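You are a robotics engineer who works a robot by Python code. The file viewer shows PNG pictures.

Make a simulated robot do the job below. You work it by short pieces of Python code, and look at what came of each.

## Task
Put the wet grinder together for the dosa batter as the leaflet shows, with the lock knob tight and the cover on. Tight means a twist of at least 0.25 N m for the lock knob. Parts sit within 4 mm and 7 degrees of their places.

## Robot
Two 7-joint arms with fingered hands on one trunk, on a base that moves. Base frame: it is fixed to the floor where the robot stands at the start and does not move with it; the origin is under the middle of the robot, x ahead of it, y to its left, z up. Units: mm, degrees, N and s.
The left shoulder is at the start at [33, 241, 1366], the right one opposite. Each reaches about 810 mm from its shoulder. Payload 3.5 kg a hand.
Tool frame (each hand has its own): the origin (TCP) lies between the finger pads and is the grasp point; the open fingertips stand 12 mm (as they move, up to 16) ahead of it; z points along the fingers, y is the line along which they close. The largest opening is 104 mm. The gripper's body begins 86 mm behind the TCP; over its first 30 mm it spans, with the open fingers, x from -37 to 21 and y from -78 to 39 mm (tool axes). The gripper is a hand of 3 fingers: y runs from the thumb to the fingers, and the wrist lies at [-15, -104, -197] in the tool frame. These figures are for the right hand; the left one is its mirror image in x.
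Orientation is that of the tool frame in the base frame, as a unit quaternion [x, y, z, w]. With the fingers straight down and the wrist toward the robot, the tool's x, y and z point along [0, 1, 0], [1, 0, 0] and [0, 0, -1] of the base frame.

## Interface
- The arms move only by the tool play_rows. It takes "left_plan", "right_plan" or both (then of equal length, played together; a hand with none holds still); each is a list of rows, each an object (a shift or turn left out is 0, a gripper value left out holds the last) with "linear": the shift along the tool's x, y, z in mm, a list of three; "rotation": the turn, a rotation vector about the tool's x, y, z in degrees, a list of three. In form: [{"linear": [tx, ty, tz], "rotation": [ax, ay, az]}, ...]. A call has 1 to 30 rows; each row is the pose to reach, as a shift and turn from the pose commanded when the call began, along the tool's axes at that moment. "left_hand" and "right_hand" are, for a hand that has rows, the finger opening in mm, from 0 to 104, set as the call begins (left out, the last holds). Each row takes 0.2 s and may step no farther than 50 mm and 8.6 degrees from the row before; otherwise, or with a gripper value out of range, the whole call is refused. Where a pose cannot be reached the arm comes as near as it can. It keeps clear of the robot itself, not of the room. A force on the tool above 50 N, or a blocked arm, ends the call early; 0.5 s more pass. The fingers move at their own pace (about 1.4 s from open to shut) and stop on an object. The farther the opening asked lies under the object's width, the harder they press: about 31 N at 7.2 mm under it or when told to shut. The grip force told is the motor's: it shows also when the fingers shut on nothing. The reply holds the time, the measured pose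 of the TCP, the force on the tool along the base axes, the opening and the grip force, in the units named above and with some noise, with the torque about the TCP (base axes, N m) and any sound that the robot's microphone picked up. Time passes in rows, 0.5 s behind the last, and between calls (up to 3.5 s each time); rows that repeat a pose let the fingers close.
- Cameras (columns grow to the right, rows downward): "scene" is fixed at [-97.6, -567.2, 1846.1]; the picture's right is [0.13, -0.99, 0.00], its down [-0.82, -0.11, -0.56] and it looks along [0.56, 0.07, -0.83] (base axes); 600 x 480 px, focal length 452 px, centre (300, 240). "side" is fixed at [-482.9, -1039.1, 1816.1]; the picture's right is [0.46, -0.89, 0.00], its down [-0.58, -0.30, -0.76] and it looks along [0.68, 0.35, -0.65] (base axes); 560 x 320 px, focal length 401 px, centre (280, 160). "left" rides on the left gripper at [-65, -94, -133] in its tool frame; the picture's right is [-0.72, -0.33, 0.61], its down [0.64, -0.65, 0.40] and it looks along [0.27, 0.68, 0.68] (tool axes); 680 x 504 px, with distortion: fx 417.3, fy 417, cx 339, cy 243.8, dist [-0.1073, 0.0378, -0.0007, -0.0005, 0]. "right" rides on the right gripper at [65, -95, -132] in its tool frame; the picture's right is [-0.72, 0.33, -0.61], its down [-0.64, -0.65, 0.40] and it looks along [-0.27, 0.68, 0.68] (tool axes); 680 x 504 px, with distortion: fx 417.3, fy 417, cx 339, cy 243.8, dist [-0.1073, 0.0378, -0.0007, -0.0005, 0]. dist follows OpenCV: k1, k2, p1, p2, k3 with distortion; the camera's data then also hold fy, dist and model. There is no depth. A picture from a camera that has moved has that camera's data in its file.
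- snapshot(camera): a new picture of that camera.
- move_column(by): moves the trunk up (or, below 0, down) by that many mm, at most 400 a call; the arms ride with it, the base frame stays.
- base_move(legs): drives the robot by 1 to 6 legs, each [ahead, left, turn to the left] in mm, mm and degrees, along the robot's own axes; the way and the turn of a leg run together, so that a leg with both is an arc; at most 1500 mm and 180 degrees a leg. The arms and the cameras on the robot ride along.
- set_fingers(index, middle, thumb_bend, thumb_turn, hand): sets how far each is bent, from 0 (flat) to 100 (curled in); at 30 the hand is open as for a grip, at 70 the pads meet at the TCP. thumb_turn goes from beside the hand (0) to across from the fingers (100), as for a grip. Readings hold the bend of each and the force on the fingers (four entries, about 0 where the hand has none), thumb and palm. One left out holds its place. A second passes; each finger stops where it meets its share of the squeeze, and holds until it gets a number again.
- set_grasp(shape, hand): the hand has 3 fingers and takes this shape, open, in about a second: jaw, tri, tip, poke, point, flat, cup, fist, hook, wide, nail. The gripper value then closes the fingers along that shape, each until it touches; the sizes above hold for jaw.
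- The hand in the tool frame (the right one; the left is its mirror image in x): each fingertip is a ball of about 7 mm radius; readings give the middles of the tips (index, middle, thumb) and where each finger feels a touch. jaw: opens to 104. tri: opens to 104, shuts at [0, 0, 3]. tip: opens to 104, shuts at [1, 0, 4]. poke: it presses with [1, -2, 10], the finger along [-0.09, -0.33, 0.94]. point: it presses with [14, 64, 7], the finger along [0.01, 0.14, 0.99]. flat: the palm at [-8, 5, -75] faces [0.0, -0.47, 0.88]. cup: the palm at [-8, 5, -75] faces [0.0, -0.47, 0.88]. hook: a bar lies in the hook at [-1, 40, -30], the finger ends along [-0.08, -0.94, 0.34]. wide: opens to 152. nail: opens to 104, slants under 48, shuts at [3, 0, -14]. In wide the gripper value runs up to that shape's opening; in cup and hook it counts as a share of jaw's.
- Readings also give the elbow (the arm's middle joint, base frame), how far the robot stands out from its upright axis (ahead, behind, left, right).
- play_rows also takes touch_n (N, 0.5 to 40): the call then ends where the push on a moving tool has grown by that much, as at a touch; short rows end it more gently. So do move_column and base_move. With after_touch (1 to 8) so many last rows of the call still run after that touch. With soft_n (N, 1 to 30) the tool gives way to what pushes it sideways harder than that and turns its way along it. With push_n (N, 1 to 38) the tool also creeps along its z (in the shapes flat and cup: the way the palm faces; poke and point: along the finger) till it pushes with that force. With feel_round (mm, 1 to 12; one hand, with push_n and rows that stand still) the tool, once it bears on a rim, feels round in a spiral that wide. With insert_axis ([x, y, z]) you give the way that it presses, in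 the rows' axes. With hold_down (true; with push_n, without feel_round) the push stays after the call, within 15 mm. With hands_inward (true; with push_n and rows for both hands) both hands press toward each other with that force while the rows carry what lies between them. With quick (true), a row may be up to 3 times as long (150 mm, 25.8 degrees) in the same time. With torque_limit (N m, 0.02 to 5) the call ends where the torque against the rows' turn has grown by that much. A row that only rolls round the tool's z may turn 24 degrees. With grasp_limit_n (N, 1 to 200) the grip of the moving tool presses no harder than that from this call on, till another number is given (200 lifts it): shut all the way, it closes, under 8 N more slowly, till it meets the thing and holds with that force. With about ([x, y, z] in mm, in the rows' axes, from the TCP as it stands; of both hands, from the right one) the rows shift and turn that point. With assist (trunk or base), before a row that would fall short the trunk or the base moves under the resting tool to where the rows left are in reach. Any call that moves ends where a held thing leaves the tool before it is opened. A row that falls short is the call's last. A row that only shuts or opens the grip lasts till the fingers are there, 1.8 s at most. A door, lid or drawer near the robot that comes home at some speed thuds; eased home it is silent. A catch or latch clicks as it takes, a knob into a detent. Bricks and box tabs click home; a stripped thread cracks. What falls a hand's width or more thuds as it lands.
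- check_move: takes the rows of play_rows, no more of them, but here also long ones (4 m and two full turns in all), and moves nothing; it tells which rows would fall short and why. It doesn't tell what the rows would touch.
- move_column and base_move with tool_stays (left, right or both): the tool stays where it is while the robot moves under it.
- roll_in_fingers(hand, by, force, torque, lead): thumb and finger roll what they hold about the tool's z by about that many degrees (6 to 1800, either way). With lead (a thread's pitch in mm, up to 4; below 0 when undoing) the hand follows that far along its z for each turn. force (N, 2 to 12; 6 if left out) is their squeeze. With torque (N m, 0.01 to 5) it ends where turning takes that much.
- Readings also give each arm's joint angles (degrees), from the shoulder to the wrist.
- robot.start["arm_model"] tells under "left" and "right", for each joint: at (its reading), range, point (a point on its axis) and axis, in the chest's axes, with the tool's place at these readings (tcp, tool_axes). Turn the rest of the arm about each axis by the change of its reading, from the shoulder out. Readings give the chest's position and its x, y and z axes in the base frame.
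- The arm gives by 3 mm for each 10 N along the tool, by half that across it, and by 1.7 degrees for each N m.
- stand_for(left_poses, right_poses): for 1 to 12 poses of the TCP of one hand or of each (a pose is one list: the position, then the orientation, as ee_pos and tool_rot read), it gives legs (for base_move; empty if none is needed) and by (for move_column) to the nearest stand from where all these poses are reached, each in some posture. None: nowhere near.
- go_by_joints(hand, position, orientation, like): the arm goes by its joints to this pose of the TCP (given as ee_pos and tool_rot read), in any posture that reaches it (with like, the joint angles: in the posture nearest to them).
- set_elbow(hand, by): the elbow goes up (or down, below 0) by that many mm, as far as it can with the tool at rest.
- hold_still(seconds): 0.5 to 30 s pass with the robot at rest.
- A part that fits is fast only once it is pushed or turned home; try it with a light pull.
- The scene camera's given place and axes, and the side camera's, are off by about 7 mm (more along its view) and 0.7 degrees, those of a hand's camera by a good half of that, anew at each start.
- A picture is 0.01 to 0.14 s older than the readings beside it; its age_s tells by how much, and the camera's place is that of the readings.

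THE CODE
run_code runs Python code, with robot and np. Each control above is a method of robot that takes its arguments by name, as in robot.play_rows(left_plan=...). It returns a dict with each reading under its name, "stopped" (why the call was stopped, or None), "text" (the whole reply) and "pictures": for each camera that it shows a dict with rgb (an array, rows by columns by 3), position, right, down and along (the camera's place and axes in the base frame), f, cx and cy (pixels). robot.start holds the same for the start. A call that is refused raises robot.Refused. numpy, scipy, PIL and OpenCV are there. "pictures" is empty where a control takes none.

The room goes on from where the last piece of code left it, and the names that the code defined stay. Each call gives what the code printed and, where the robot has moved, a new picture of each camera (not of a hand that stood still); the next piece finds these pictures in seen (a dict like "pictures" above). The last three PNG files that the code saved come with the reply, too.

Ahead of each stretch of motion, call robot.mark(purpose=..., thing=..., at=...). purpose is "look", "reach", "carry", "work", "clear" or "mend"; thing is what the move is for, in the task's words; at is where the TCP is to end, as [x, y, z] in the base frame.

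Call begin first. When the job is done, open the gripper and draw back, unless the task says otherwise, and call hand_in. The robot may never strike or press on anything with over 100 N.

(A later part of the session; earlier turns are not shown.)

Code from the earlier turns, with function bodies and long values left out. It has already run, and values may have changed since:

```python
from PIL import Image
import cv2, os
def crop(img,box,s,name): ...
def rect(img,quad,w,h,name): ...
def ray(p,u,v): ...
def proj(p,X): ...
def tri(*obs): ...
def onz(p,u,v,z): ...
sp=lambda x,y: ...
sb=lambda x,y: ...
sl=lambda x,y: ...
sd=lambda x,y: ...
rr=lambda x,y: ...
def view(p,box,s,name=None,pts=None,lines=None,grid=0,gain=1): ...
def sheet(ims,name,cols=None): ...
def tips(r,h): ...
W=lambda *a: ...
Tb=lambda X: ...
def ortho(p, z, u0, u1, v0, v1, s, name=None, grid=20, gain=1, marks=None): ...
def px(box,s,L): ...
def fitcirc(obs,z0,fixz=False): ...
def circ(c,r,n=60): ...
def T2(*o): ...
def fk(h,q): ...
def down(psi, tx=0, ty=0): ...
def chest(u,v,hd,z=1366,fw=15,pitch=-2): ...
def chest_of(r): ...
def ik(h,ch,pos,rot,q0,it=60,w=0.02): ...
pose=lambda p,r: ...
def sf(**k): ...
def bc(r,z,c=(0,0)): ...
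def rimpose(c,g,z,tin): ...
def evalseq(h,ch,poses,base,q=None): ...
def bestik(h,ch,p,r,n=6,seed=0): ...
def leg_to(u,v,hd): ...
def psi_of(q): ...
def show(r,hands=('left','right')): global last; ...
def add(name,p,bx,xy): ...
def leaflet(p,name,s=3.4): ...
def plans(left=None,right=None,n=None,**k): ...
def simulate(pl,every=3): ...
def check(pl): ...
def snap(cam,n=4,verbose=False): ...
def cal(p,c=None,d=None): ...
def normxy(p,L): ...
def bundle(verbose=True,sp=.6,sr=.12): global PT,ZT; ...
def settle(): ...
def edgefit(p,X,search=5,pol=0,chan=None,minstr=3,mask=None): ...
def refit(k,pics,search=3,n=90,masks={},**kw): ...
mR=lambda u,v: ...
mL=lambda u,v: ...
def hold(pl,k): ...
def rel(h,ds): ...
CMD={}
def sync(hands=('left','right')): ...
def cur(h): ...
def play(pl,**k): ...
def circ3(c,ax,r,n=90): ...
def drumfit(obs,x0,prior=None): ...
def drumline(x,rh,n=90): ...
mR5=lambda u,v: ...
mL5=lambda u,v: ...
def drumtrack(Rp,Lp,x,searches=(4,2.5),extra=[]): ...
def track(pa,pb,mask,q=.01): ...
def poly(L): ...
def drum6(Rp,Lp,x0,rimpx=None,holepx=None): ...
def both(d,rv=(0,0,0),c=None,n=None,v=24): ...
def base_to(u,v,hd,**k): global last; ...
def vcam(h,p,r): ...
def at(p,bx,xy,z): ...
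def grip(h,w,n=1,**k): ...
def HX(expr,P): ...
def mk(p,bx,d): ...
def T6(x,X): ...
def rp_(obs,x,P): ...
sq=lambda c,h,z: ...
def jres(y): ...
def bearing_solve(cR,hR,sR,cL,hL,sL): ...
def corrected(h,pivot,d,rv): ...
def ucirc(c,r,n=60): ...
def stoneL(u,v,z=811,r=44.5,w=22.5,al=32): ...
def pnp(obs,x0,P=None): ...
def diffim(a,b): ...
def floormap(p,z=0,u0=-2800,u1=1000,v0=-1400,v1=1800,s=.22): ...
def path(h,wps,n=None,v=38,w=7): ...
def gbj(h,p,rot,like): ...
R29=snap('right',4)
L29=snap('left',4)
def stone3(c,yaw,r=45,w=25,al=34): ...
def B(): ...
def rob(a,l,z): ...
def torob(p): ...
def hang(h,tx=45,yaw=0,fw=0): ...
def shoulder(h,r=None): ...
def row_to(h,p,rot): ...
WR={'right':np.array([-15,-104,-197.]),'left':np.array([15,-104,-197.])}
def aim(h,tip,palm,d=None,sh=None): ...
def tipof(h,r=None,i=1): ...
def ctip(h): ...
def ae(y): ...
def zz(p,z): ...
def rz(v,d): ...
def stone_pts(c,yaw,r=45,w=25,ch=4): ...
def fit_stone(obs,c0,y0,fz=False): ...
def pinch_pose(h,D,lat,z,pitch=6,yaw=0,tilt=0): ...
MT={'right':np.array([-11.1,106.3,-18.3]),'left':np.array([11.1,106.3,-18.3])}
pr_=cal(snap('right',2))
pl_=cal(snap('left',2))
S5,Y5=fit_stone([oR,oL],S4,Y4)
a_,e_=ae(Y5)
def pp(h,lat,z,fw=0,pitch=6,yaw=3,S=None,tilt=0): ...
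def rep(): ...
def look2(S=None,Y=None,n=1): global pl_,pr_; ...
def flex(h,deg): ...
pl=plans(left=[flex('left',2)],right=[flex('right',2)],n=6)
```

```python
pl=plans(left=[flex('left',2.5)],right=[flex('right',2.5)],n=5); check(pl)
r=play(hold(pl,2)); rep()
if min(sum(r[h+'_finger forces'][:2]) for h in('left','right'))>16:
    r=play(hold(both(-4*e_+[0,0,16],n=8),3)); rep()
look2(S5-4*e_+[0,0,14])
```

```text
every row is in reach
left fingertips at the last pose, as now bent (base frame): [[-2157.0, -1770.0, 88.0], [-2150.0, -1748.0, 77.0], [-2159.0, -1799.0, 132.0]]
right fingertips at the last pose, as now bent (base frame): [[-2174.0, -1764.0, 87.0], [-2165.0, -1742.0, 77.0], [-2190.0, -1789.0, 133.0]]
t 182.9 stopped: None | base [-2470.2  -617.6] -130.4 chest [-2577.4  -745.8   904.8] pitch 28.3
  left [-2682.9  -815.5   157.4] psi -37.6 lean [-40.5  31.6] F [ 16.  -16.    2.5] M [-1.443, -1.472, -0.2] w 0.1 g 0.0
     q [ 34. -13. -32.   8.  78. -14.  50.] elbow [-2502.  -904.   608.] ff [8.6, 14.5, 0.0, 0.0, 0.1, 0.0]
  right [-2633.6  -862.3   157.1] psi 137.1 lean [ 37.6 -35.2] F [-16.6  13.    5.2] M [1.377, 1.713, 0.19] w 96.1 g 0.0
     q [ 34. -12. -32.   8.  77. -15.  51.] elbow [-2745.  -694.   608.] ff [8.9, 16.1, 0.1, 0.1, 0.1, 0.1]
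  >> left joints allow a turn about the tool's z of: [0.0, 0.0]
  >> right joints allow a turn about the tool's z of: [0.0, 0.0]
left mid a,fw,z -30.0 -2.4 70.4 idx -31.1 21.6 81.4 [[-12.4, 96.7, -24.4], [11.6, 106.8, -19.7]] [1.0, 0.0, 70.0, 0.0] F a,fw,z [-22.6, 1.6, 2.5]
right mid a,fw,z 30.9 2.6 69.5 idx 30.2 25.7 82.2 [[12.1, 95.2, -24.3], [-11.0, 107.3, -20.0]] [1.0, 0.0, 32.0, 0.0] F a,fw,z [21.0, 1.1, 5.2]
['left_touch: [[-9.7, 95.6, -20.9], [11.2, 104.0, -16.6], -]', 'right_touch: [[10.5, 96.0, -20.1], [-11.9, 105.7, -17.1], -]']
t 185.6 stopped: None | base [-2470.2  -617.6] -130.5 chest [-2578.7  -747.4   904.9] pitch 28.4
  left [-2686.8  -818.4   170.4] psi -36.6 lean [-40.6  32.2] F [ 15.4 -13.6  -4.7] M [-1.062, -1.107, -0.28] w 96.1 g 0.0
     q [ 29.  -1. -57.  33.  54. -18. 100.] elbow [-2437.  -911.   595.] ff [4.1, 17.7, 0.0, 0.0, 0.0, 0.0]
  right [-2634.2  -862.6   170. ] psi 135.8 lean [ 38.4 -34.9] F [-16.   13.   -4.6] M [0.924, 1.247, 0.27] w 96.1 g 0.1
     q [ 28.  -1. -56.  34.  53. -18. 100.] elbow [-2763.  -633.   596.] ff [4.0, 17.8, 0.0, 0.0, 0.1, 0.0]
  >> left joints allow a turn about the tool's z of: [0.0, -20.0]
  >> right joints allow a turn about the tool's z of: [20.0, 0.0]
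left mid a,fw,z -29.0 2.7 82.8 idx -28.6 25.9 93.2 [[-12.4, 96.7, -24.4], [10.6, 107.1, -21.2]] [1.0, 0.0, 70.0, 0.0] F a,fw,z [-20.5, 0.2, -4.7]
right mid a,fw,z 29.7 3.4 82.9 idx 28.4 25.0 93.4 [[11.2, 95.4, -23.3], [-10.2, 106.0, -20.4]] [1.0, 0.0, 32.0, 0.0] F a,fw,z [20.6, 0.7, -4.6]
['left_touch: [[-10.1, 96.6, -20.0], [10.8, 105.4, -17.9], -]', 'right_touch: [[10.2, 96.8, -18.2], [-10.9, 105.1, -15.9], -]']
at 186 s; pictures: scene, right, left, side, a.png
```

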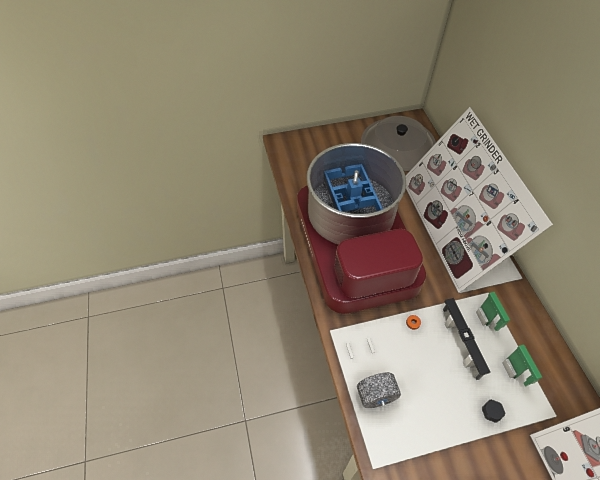

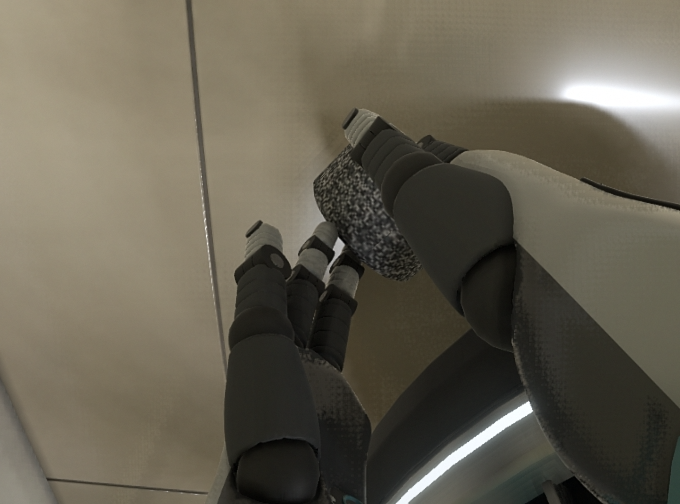

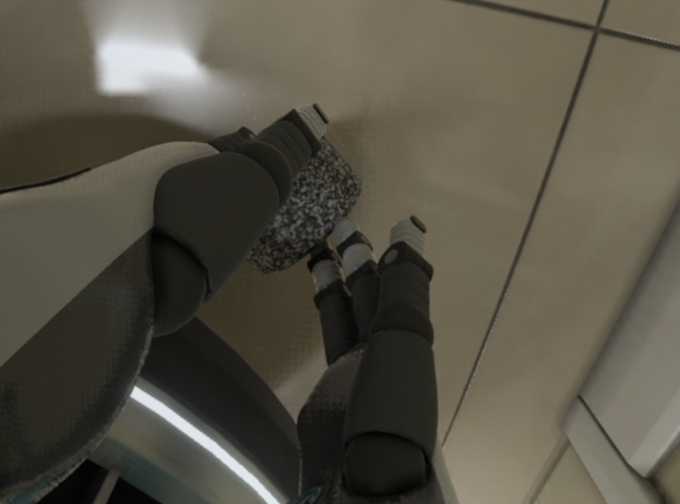

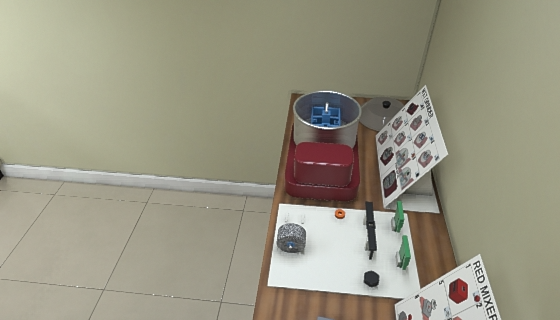

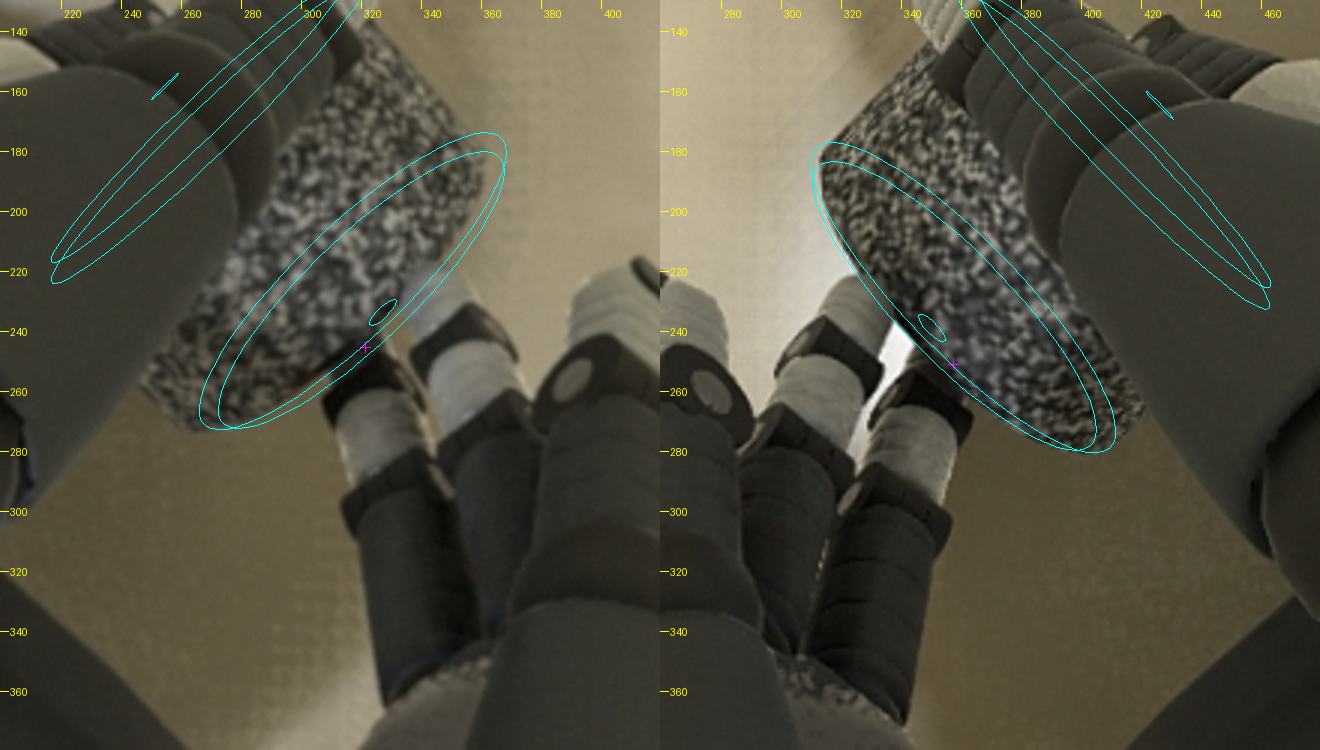

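```python
def gray(p): return cv2.cvtColor(p['rgb'],cv2.COLOR_RGB2GRAY).astype(np.float32)
MSK={'right':np.array([(320,185),(345,160),(375,200),(412,265),(398,275),(355,245),(325,210)]),'left':np.array([(357,185),(328,150),(295,200),(255,258),(266,266),(310,238),(340,210)])}
def track(A,Bp,cam):
    m=np.zeros((504,680),np.uint8); cv2.fillPoly(m,[MSK[cam].astype(np.int32)],255)
    a,b=gray(A).astype(np.uint8),gray(Bp).astype(np.uint8); f=cv2.goodFeaturesToTrack(a,150,.02,4,mask=m)
    g,st,_=cv2.calcOpticalFlowPyrLK(a,b,f,None,winSize=(11,11),maxLevel=2)
    M,inl=cv2.estimateAffinePartial2D(f[st[:,0]==1],g[st[:,0]==1],ransacReprojThreshold=1)
    c=MSK[cam].mean(0); return dict(n=int(inl.sum()),shift=(M@np.r_[c,1]-c).round(2).tolist(),scale_mm=round((np.hypot(M[0,0],M[1,0])-1)*220,2),rot=round(np.degrees(np.arctan2(M[1,0],M[0,0])),2))
G0={'right':pr_,'left':pl_}
r=robot.hold_still(seconds=3); show(r); rep()
G1={c:cal(snap(c,1)) for c in G0}
for c in G0: print(c,track(G0[c],G1[c],c))
```

```text
t 188.6 stopped: None | base [-2470.2  -617.6] -130.5 chest [-2578.7  -747.4   904.9] pitch 28.4
  left [-2685.1  -818.6   168.5] psi -35.9 lean [-40.5  32.2] F [ 16.6 -13.2  -4.6] M [-1.047, -1.231, -0.2] w 96.1 g 0.0
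     q [ 29.  -1. -57.  33.  54. -18. 100.] elbow [-2442.  -911.   597.] ff [3.2, 19.7, 0.0, 0.1, 0.0, 0.1]
  right [-2633.4  -864.4   171.1] psi 136.5 lean [ 38.3 -34.9] F [-16.6  13.6  -3.6] M [0.903, 1.331, 0.31] w 0.0 g 0.1
     q [ 28.  -0. -56.  35.  53. -18. 100.] elbow [-2763.  -633.   596.] ff [2.4, 18.6, 0.0, 0.0, 0.0, 0.0]
left mid a,fw,z -29.3 1.4 80.3 idx -30.9 22.9 92.4 [[-10.9, 96.1, -25.4], [10.4, 107.2, -19.7]] [0.0, 0.0, 70.0, 0.0] F a,fw,z [-21.2, -0.9, -4.6]
right mid a,fw,z 27.5 3.1 84.1 idx 25.7 27.5 95.0 [[12.4, 94.6, -22.4], [-11.8, 105.7, -19.9]] [0.0, 0.0, 32.0, 0.0] F a,fw,z [21.4, 0.6, -3.6]
['left_touch: [[-9.6, 97.2, -19.8], [10.9, 105.0, -17.4], -]', 'right_touch: [[9.8, 95.6, -16.7], [-11.8, 104.6, -15.6], -]']
right {'n': 129, 'shift': [1.16, 3.54], 'scale_mm': np.float64(-2.42), 'rot': np.float64(-2.09)}
left {'n': 140, 'shift': [3.04, -0.87], 'scale_mm': np.float64(0.1), 'rot': np.float64(-2.98)}
at 189 s; pictures: scene, right, side
```

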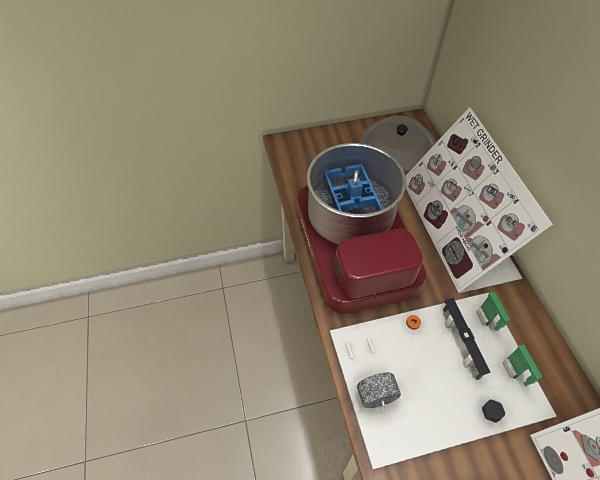

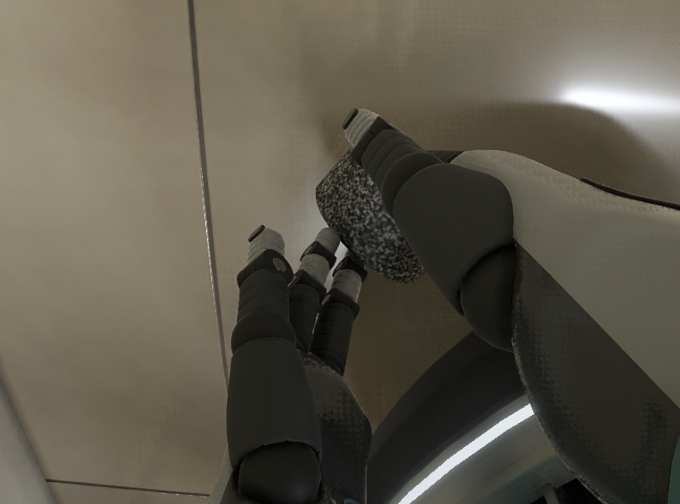

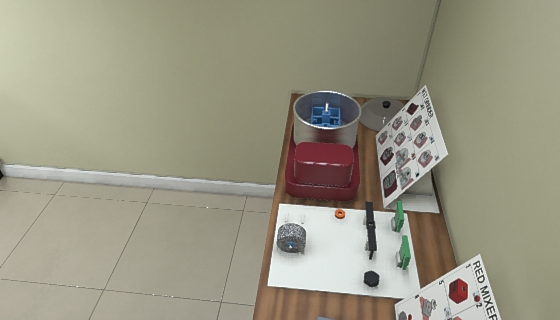

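```python
r=robot.hold_still(seconds=2); show(r); rep()
G2={c:cal(snap(c,1)) for c in G0}
for c in G0: print(c,track(G1[c],G2[c],c))
A=[view(G['left'],(220,110,440,400),2,gain=1.5) for G in (G0,G1,G2)]; Bm=[view(G['right'],(260,110,480,400),2,gain=1.5) for G in (G0,G1,G2)]
im=Image.new('RGB',(A[0].width*3,A[0].height*2))
for i in range(3): im.paste(A[i],(i*A[0].width,0)); im.paste(Bm[i],(i*A[0].width,A[0].height))
im.save('a.png')
```

```text
t 190.7 stopped: None | base [-2470.2  -617.6] -130.4 chest [-2578.7  -747.4   904.9] pitch 28.4
  left [-2691.5  -822.1   173.1] psi -39.6 lean [-41.  32.] F [  8.5 -19.2  -4.3] M [-1.506, -0.544, -0.6] w 96.1 g 0.0
     q [ 29.  -1. -57.  34.  54. -17.  99.] elbow [-2440.  -912.   595.] ff [0.0, 20.5, 0.0, 0.0, 0.1, 0.0]
  right [-2630.8  -860.1   170.4] psi 132.6 lean [ 38.4 -34.8] F [-9.1 19.  -4.4] M [1.407, 0.647, -0.28] w 0.0 g 0.1
     q [ 28.  -1. -56.  34.  54. -19. 100.] elbow [-2761.  -631.   594.] ff [4.2, 16.3, 0.0, 0.0, 0.0, 0.0]
left mid a,fw,z -26.6 20.7 85.1 idx -25.9 33.1 97.7 [[-11.7, 94.5, -24.2], [0.8, 106.3, -20.1]] [1.0, 0.0, 70.0, 0.0] F a,fw,z [-19.0, 8.9, -4.3]
right mid a,fw,z 22.7 -7.6 84.1 idx 38.2 16.9 92.3 [[10.0, 101.2, -32.6], [-14.8, 103.2, -15.5]] [0.0, 2.0, 32.0, 0.0] F a,fw,z [19.4, -8.3, -4.4]
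['left_touch: [-, [2.2, 105.5, -18.4], -]', 'right_touch: [[10.1, 101.8, -26.6], [-13.0, 101.6, -12.8], -]']
right {'n': 6, 'shift': [5.94, 9.04], 'scale_mm': np.float64(51.0), 'rot': np.float64(-14.09)}
left {'n': 7, 'shift': [-8.04, 9.42], 'scale_mm': np.float64(30.21), 'rot': np.float64(0.16)}
at 191 s; pictures: scene, right, left, side, a.png
```

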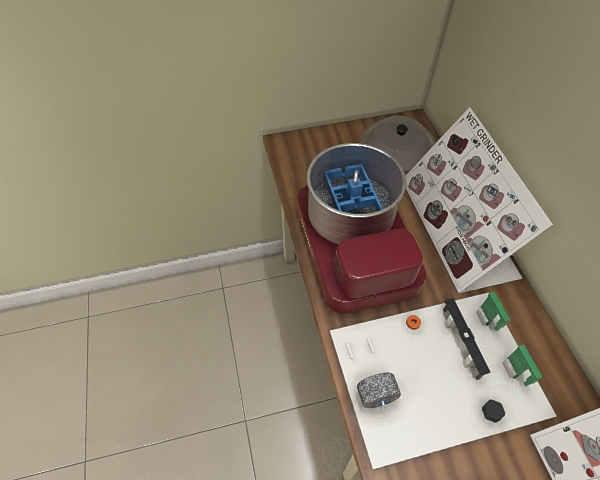

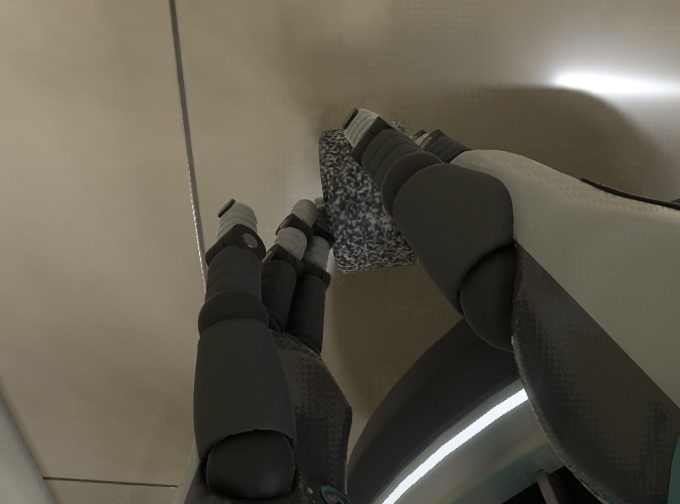

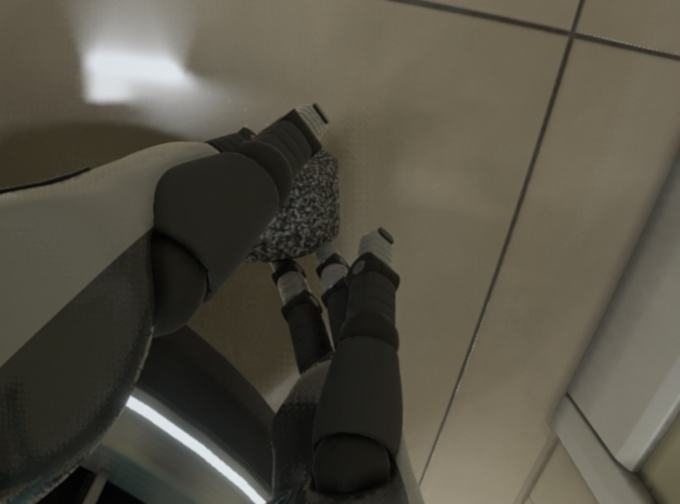

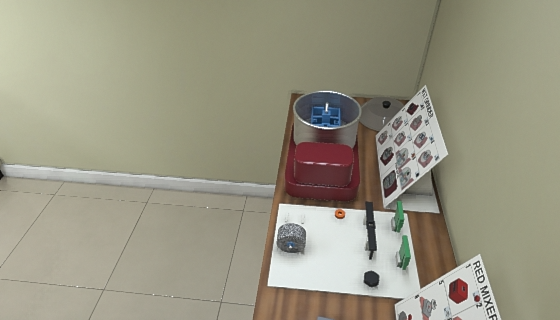

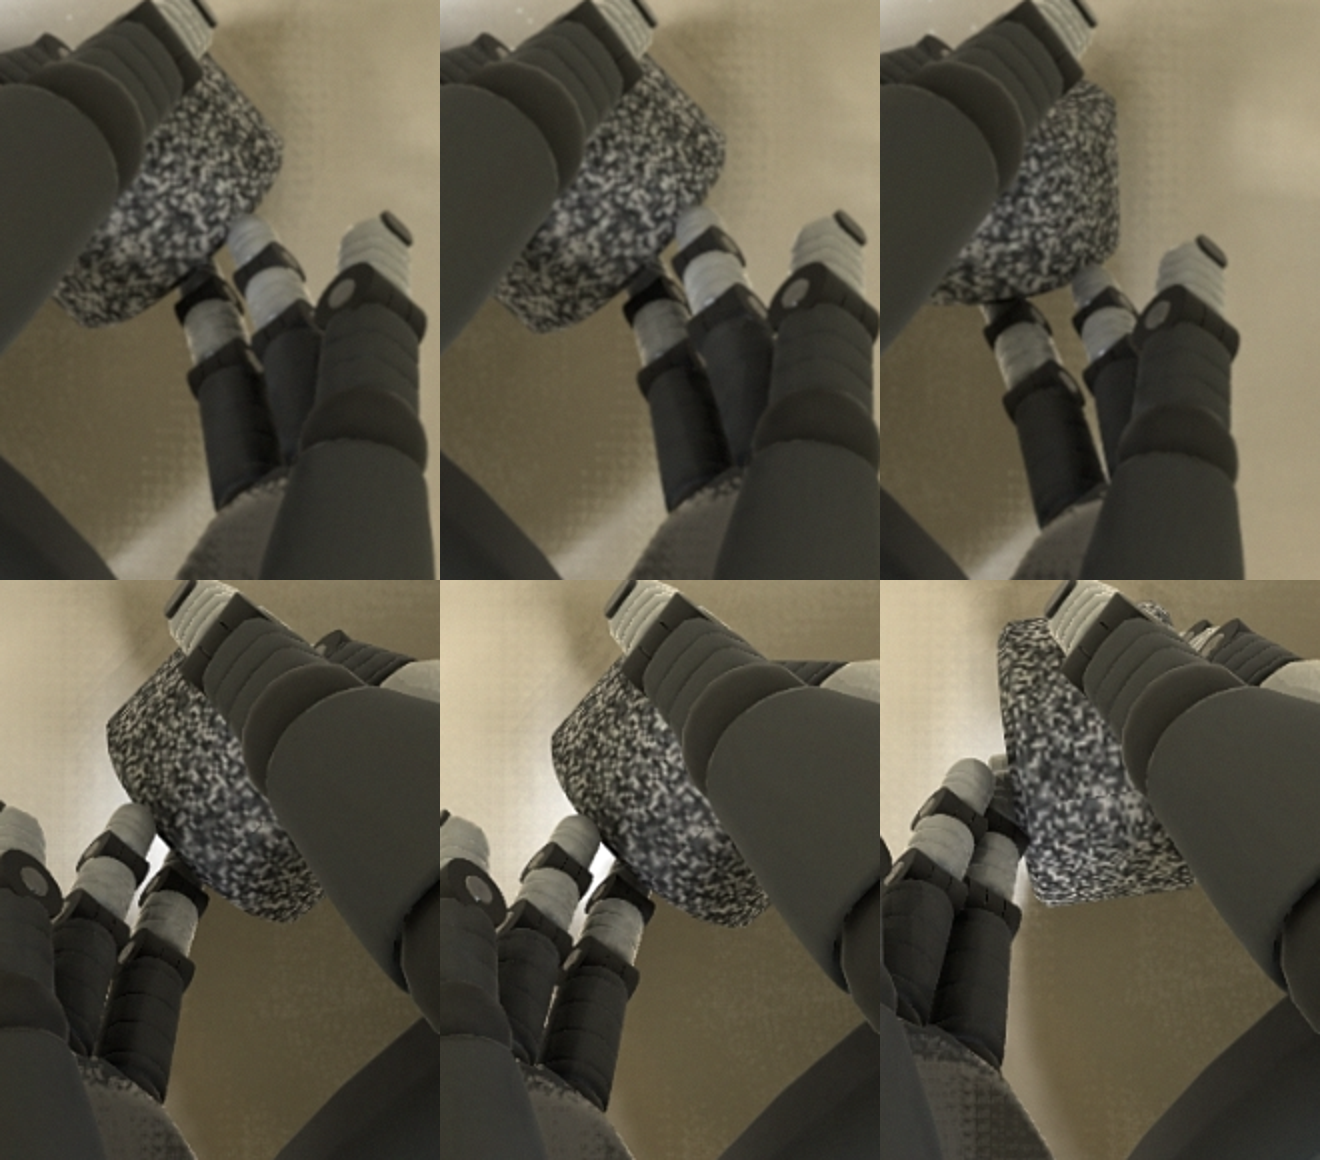

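```python
MSK={'right':np.array([(324,135),(345,135),(375,190),(408,255),(345,266),(332,200)]),'left':np.array([(335,160),(318,155),(290,205),(255,256),(300,255),(334,235)])}
r=robot.hold_still(seconds=3); show(r); rep()
G3={c:cal(snap(c,1)) for c in G0}
for c in G0: print(c,track(G2[c],G3[c],c))
A=view(G3['left'],(230,110,390,300),4,gain=1.5,grid=10); Bm=view(G3['right'],(280,100,440,290),4,gain=1.5,grid=10)
im=Image.new('RGB',(A.width*2,A.height)); im.paste(A,(0,0)); im.paste(Bm,(A.width,0)); im.save('a.png')
```

```text
t 194.5 stopped: stopped (left hand): the force on the tool passed its limit at 54 N (the readings are from after the stop) (hand on the other arm); the commanded pose is now the measured one | base [-2470.4  -617.7] -130.5 chest [-2578.3  -747.    904.9] pitch 28.3
  left [-2703.5  -806.6   176.7] psi -29.1 lean [-40.4  32.2] F [ 0.2 -0.6 -0.4] M [-0.002, -0.032, 0.0] w 0.0 g 0.0
     q [ 29.  -3. -56.  34.  47. -21. 109.] elbow [-2449.  -904.   594.] ff [0.0, 0.0, 0.0, 0.0, 0.1, 0.2]
  right [-2618.2  -883.2   186.4] psi 135.6 lean [ 39.  -36.3] F [ 1.7 -0.6 23.5] M [1.025, 0.605, -0.06] w 0.0 g 0.1
     q [ 28.  -1. -56.  37.  56. -18.  98.] elbow [-2757.  -635.   595.] ff [0.1, 23.3, 0.0, 0.1, 0.0, 0.0]
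  >> stops so far: 1, the hardest at 54 N
  >> stopped (left hand): the force on the tool passed its limit at 54 N (the readings are from after the stop) (hand on the other arm); the commanded pose is now the measured one
left mid a,fw,z -30.2 10.1 87.2 idx -8.1 22.5 100.6 [[-12.4, 95.4, -24.2], [-2.6, 118.1, -38.7]] [0.0, 0.0, 70.0, 0.0] F a,fw,z [-0.5, 0.3, -0.4]
right mid a,fw,z -6.0 5.1 95.6 idx 0.5 28.9 104.8 [[10.3, 97.6, -25.2], [-13.6, 104.3, -16.5]] [0.0, 0.0, 32.0, 0.0] F a,fw,z [-1.7, -0.7, 23.5]
['right_touch: [-, [-10.2, 112.3, -16.7], -]']
right {'n': 4, 'shift': [0.55, -9.15], 'scale_mm': np.float64(11.46), 'rot': np.float64(-18.51)}
left {'n': 3, 'shift': [23.24, -42.18], 'scale_mm': np.float64(-123.1), 'rot': np.float64(3.09)}
at 194 s; hardest force stop 54 N; pictures: scene, right, left, side, a.png
```

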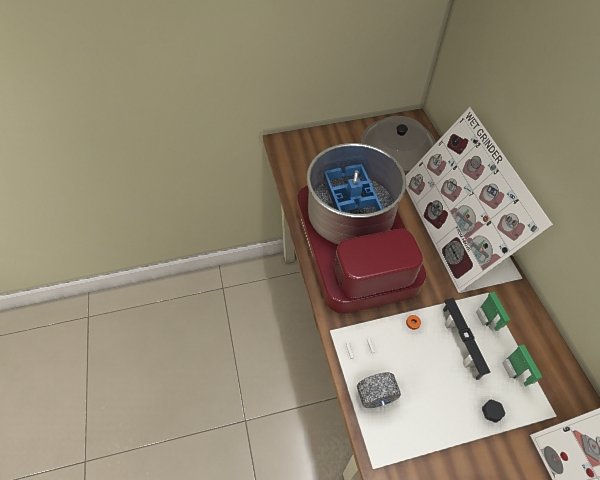

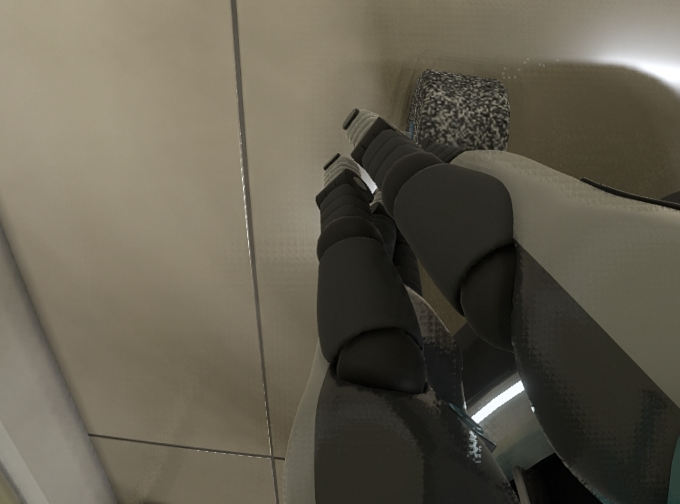

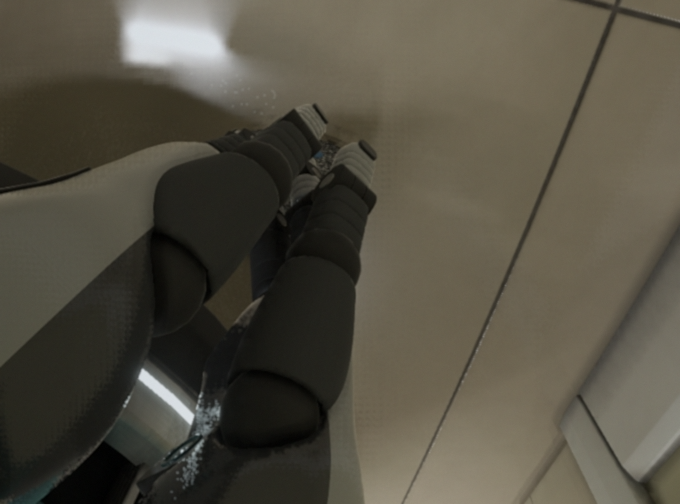

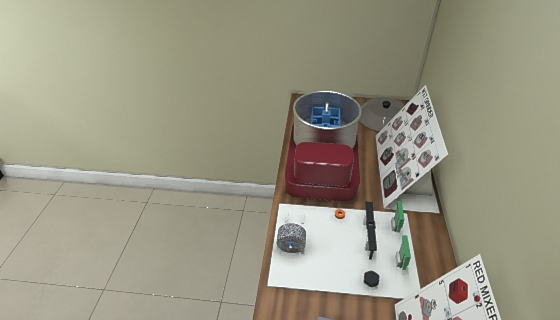

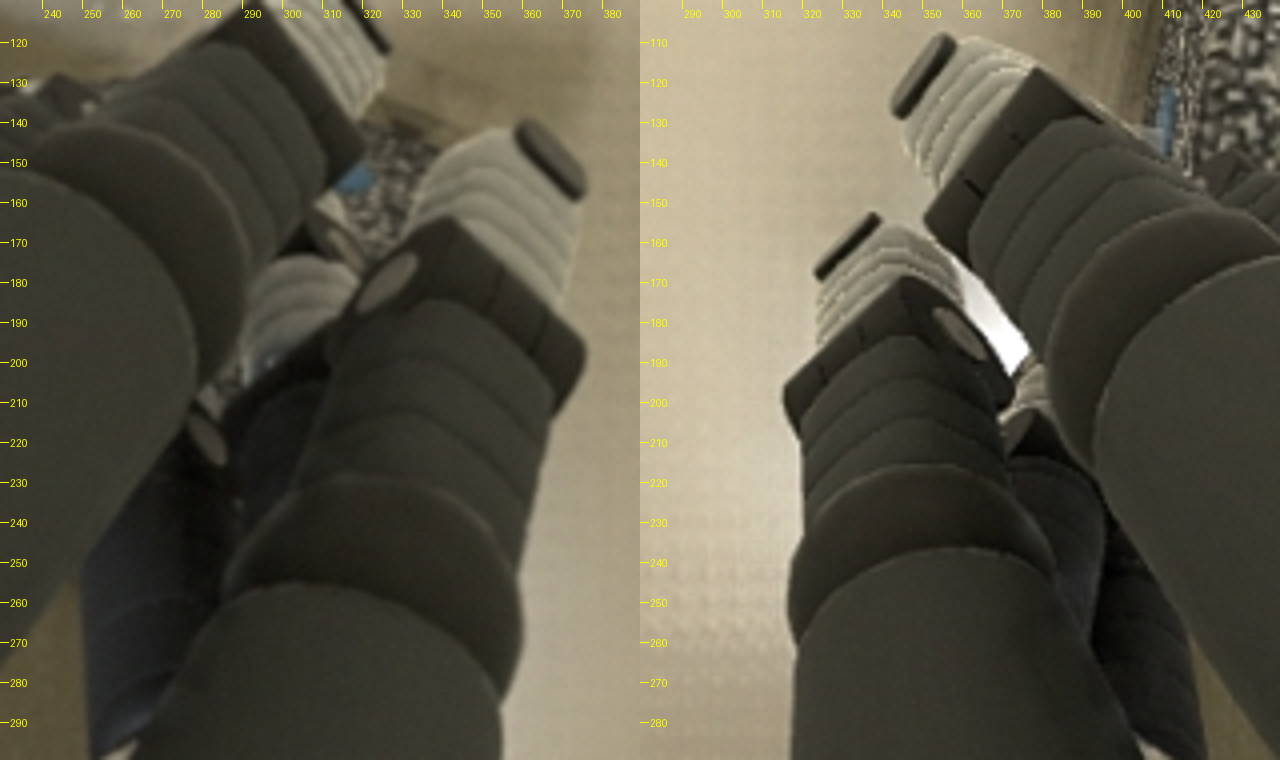

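```python
sync()
pl=plans(left=rel('left',[(0,0,16),-20*a_+[0,0,35],-55*a_+[0,0,50]]),right=rel('right',[(0,0,16),20*a_+[0,0,35],55*a_+[0,0,45]]),v=14); check(pl)
r=play(pl); rep()
pr_=cal(snap('right',1)); pl_=cal(snap('left',1))
view(pr_,(260,80,480,300),4,'a.png',gain=1.5,grid=10); view(pl_,(200,80,420,300),4,'b.png',gain=1.5,grid=10)
```

```text
cmd left [-2701.7  -806.3   178.8] -30.25 [-40.99, 32.39]
cmd right [-2619.5  -878.9   185.2] 135.81 [39.13, -36.27]
every row is in reach
left fingertips at the last pose, as now bent (base frame): [[-2106.0, -1786.0, 151.0], [-2082.0, -1783.0, 137.0], [-2110.0, -1817.0, 194.0]]
right fingertips at the last pose, as now bent (base frame): [[-2222.0, -1751.0, 149.0], [-2208.0, -1730.0, 140.0], [-2239.0, -1778.0, 194.0]]
t 197.2 stopped: None | base [-2470.2  -617.6] -130.5 chest [-2578.5  -747.2   905.2] pitch 28.3
  left [-2660.9  -842.6   228.8] psi -30.6 lean [-40.9  32.5] F [ 0.1 -0.  -0.1] M [-0.032, 0.002, 0.01] w 0.0 g 0.0
     q [ 19.  15. -52.  69.  35. -34. 122.] elbow [-2346.  -929.   600.] ff [0.0, 0.0, 0.0, 0.1, 0.1, 0.0]
  right [-2661.4  -843.1   229.6] psi 136.1 lean [ 39.  -36.4] F [-0.2 -0.  -1.1] M [-0.037, 0.015, -0.03] w 96.1 g 0.0
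     q [ 19.  15. -52.  68.  42. -29. 113.] elbow [-2795.  -543.   599.] ff [0.1, 0.1, 0.0, 0.1, 0.0, 0.0]
  >> left joints allow a turn about the tool's z of: [60.0, -10.0]
  >> right joints allow a turn about the tool's z of: [20.0, -50.0]
  >> stops so far: 1, the hardest at 54 N
left mid a,fw,z -60.0 0.3 140.8 idx -61.9 23.2 151.2 [[-12.4, 95.4, -24.2], [10.0, 105.8, -19.1]] [0.0, 0.0, 70.0, 0.0] F a,fw,z [-0.1, -0.0, -0.1]
right mid a,fw,z 56.9 7.5 138.4 idx 59.2 29.5 149.7 [[12.5, 95.8, -25.9], [-9.5, 105.9, -20.4]] [1.0, 0.0, 32.0, 0.0] F a,fw,z [0.2, 0.2, -1.1]
[]
at 197 s; pictures: scene, right, left, side, a.png, b.png
```

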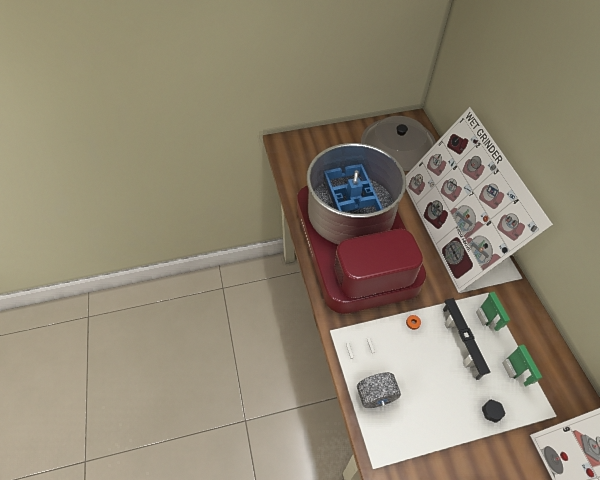

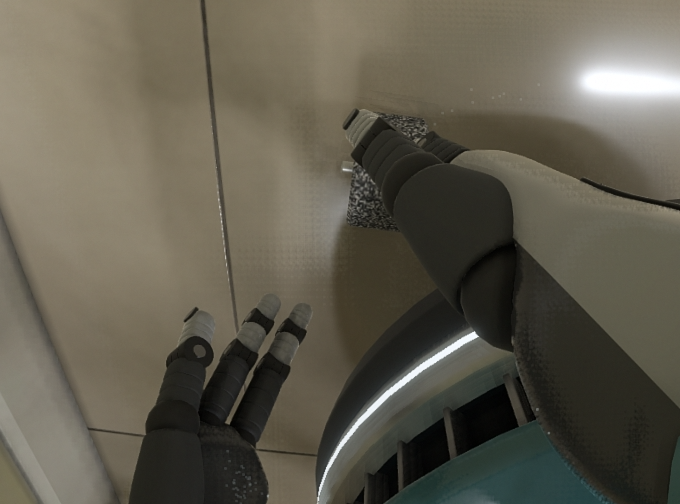

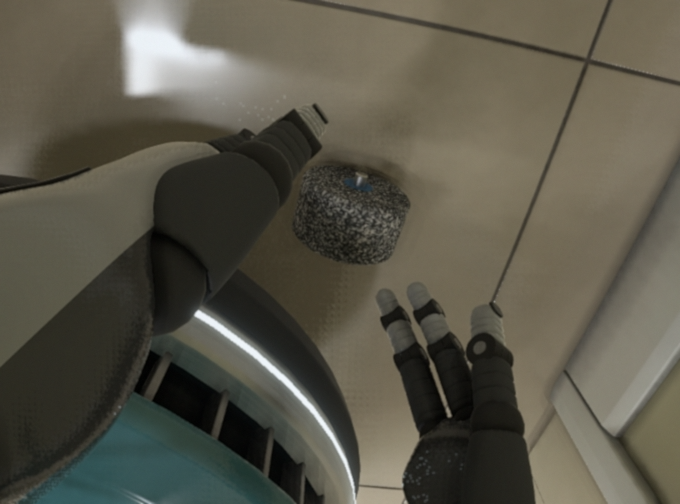

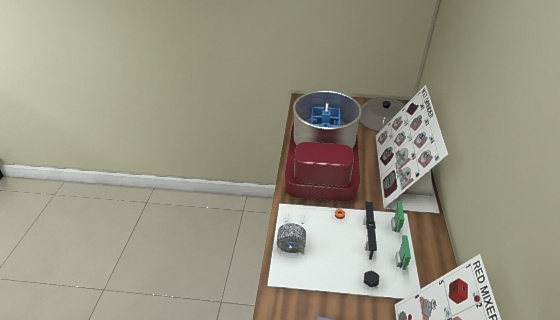

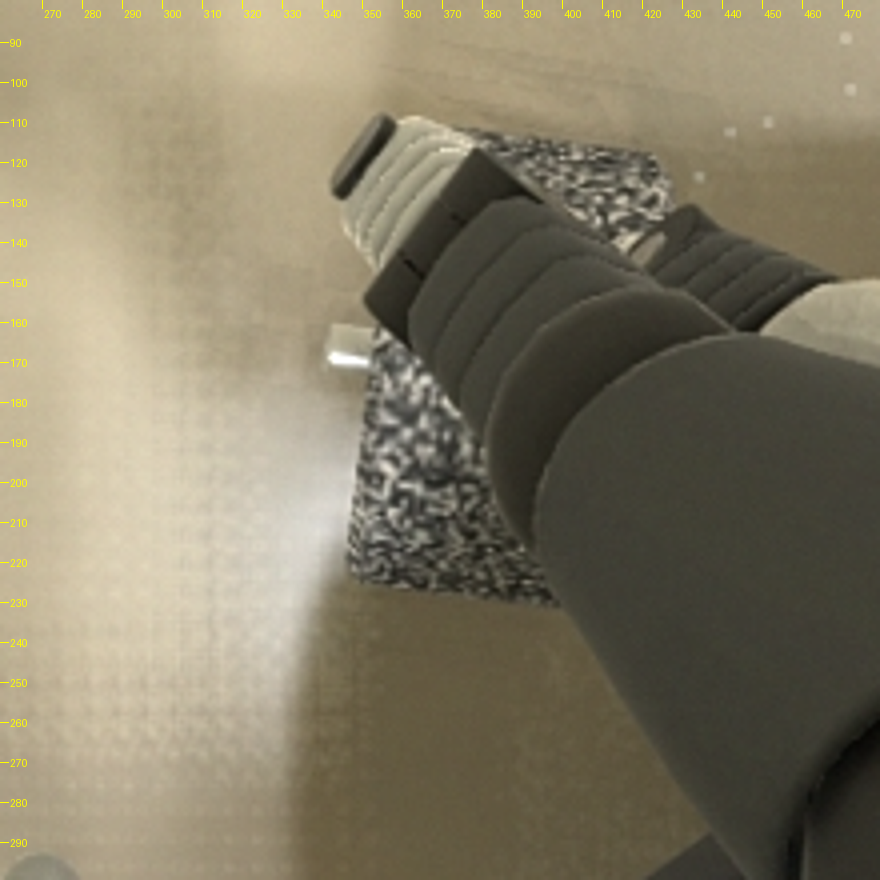

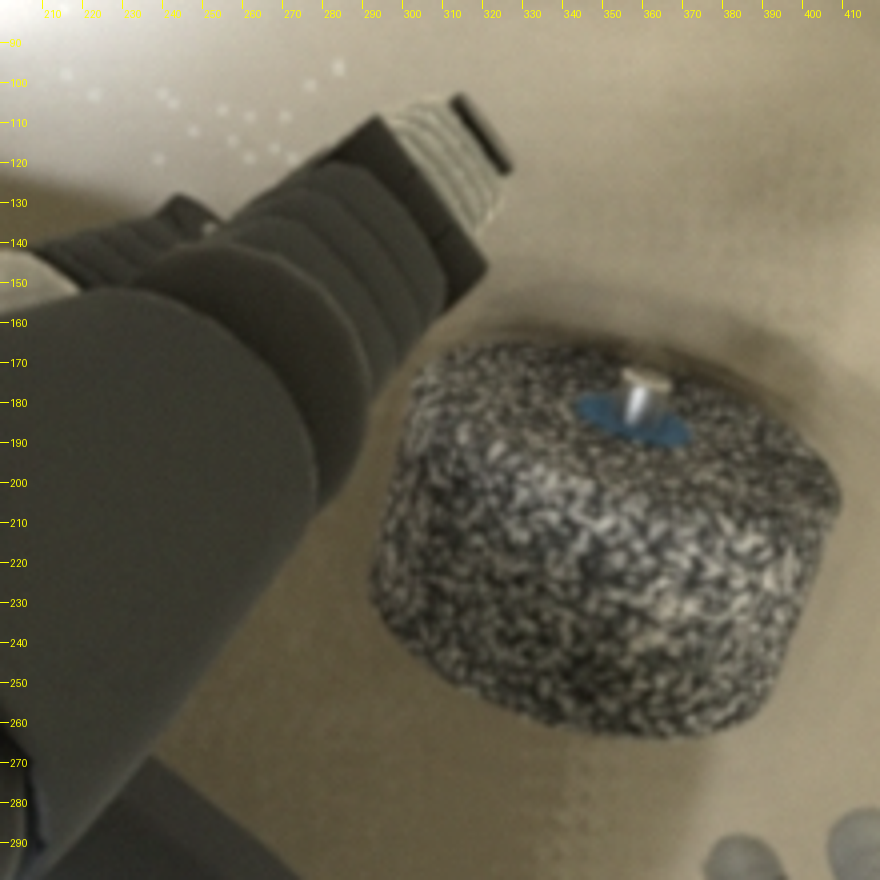

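```python
p2=cal(snap('left',2)); p3=cal(snap('right',2))
print(np.abs(p2['rgb'].astype(float)-pl_['rgb'])[170:260,300:400].mean())
oL=(pl_,[(302,177),(297,202),(292,225),(310,249),(345,263),(375,263),(392,252),(402,227),(409,205),(395,187),(330,165)])
oR=(pr_,[(385,112.5),(415,116),(351,180),(347,215),(360,226),(395,230)])
S6,Y6=fit_stone([oL,oR],S5+20*a_-10*e_,85)
view(p2,(200,80,480,330),3,'a.png',lines=stone3(S6,Y6),gain=1.5,grid=10); print(torob(S6))
```

```text
0.7765185185185185
[-2670.0, -814.9, 84.7] [1.3, 0.5, 0.6, 0.4, 0.5, -0.9, -1.3, -0.5, -0.8, -1.0, 0.9, 1.0, 1.5, 0.4, 0.2, -1.3, -1.9]
[279.8 -23.8  45. ]
at 197 s; pictures: a.png
```

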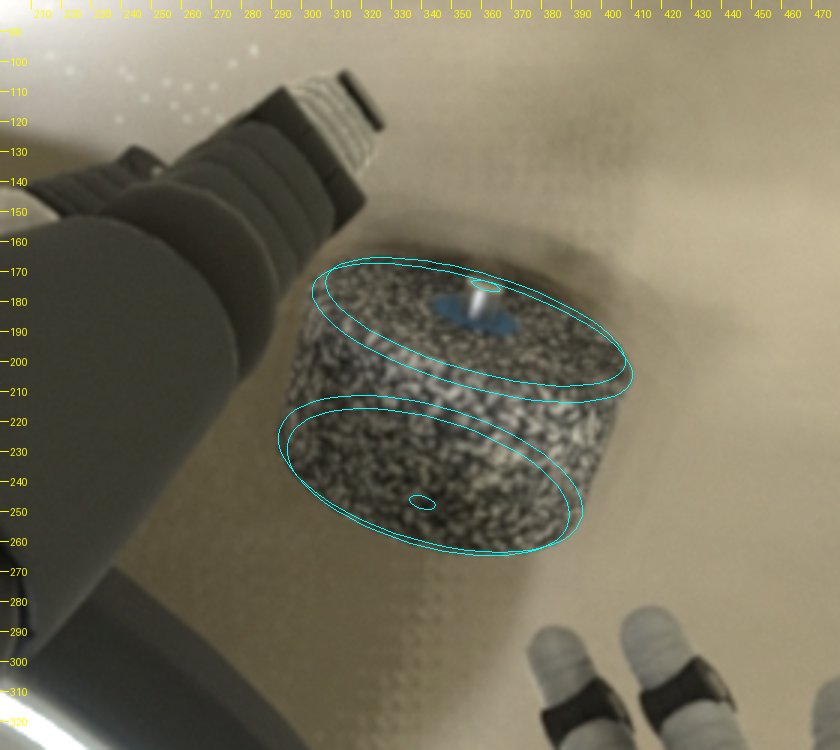

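```python
for k,v in list(globals().items()):
    if isinstance(v,dict) and 'rgb' in v and 'position' in v:
        P=Tb(np.array(v['position']))
        if P[0]<-600: print(k,P.round(),np.round(Tb(np.array(v['along'])*100)))
    elif isinstance(v,(list,dict)) and len(v) and not k.startswith('_'):
        vs=v.items() if isinstance(v,dict) else enumerate(v)
        for kk,q in vs:
            if isinstance(q,dict) and 'rgb' in q and 'position' in q and Tb(np.array(q['position']))[0]<-600: print(k,kk,Tb(np.array(q['position'])).round(),np.round(Tb(np.array(q['along'])*100)))
```

```text
seen right [-2771.  -830.   365.] [ 47.  -6. -88.]
seen left [-2638.  -949.   366.] [ -8.  45. -89.]
seen side [-832. -788. 1816.] [ 76.   7. -65.]
D0 [-832. -788. 1816.] [ 76.   7. -65.]
D1 [-832. -788. 1816.] [ 76.   7. -65.]
D2 [-832. -788. 1816.] [ 76.   7. -65.]
D6 [-832. -788. 1816.] [ 76.   7. -65.]
D8 [-832. -788. 1816.] [ 76.   7. -65.]
cl [-2325.  -455.   626.] [ 17.  27. -95.]
cr [-2729.  -455.   623.] [-17.  26. -95.]
D22 [-832. -788. 1816.] [ 76.   7. -65.]
D23 [-832. -788. 1816.] [ 76.   7. -65.]
D24 [-832. -788. 1816.] [ 76.   7. -65.]
R29 [-2229.  -282.   933.] [-73.   9. -68.]
L29 [-1544.  -390.  1174.] [-53. -64. -55.]
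pl_ [-2637.  -949.   368.] [ -8.  45. -89.]
pr_ [-2772.  -826.   363.] [ 46.  -7. -88.]
p2 [-2637.  -949.   368.] [ -8.  45. -89.]
p3 [-2772.  -826.   363.] [ 46.  -7. -88.]
p4 [-2657.  -955.   267.] [-29.   5. -96.]
G0 right [-2739.  -856.   309.] [ 42.  -2. -91.]
G0 left [-2663.  -922.   314.] [ -8.  42. -90.]
G1 right [-2739.  -856.   310.] [ 42.  -2. -91.]
G1 left [-2662.  -921.   312.] [ -8.  42. -90.]
G2 right [-2736.  -853.   308.] [ 44.  -1. -90.]
G2 left [-2667.  -923.   318.] [-10.  41. -91.]
G3 right [-2729.  -868.   321.] [ 46.  -6. -88.]
G3 left [-2683.  -914.   316.] [ -5.  45. -89.]
at 197 s; pictures: none, as the robot has not moved
```

```python
q=cal(L29) if 'raw' not in L29 else L29
Ls=[W(np.array([[-2100,-628,766],[-2100,-1225,766]])),W(np.array([[-2100,-628,766],[-1500,-635,766]]))]
view(q,(0,0,680,504),1.7,'a.png',lines=Ls,grid=50,gain=1.3)
q2=cal(R29) if 'raw' not in R29 else R29
view(q2,(0,0,680,504),1.7,'b.png',lines=Ls,grid=50,gain=1.3)
```

```text
at 197 s; pictures: a.png, b.png
```

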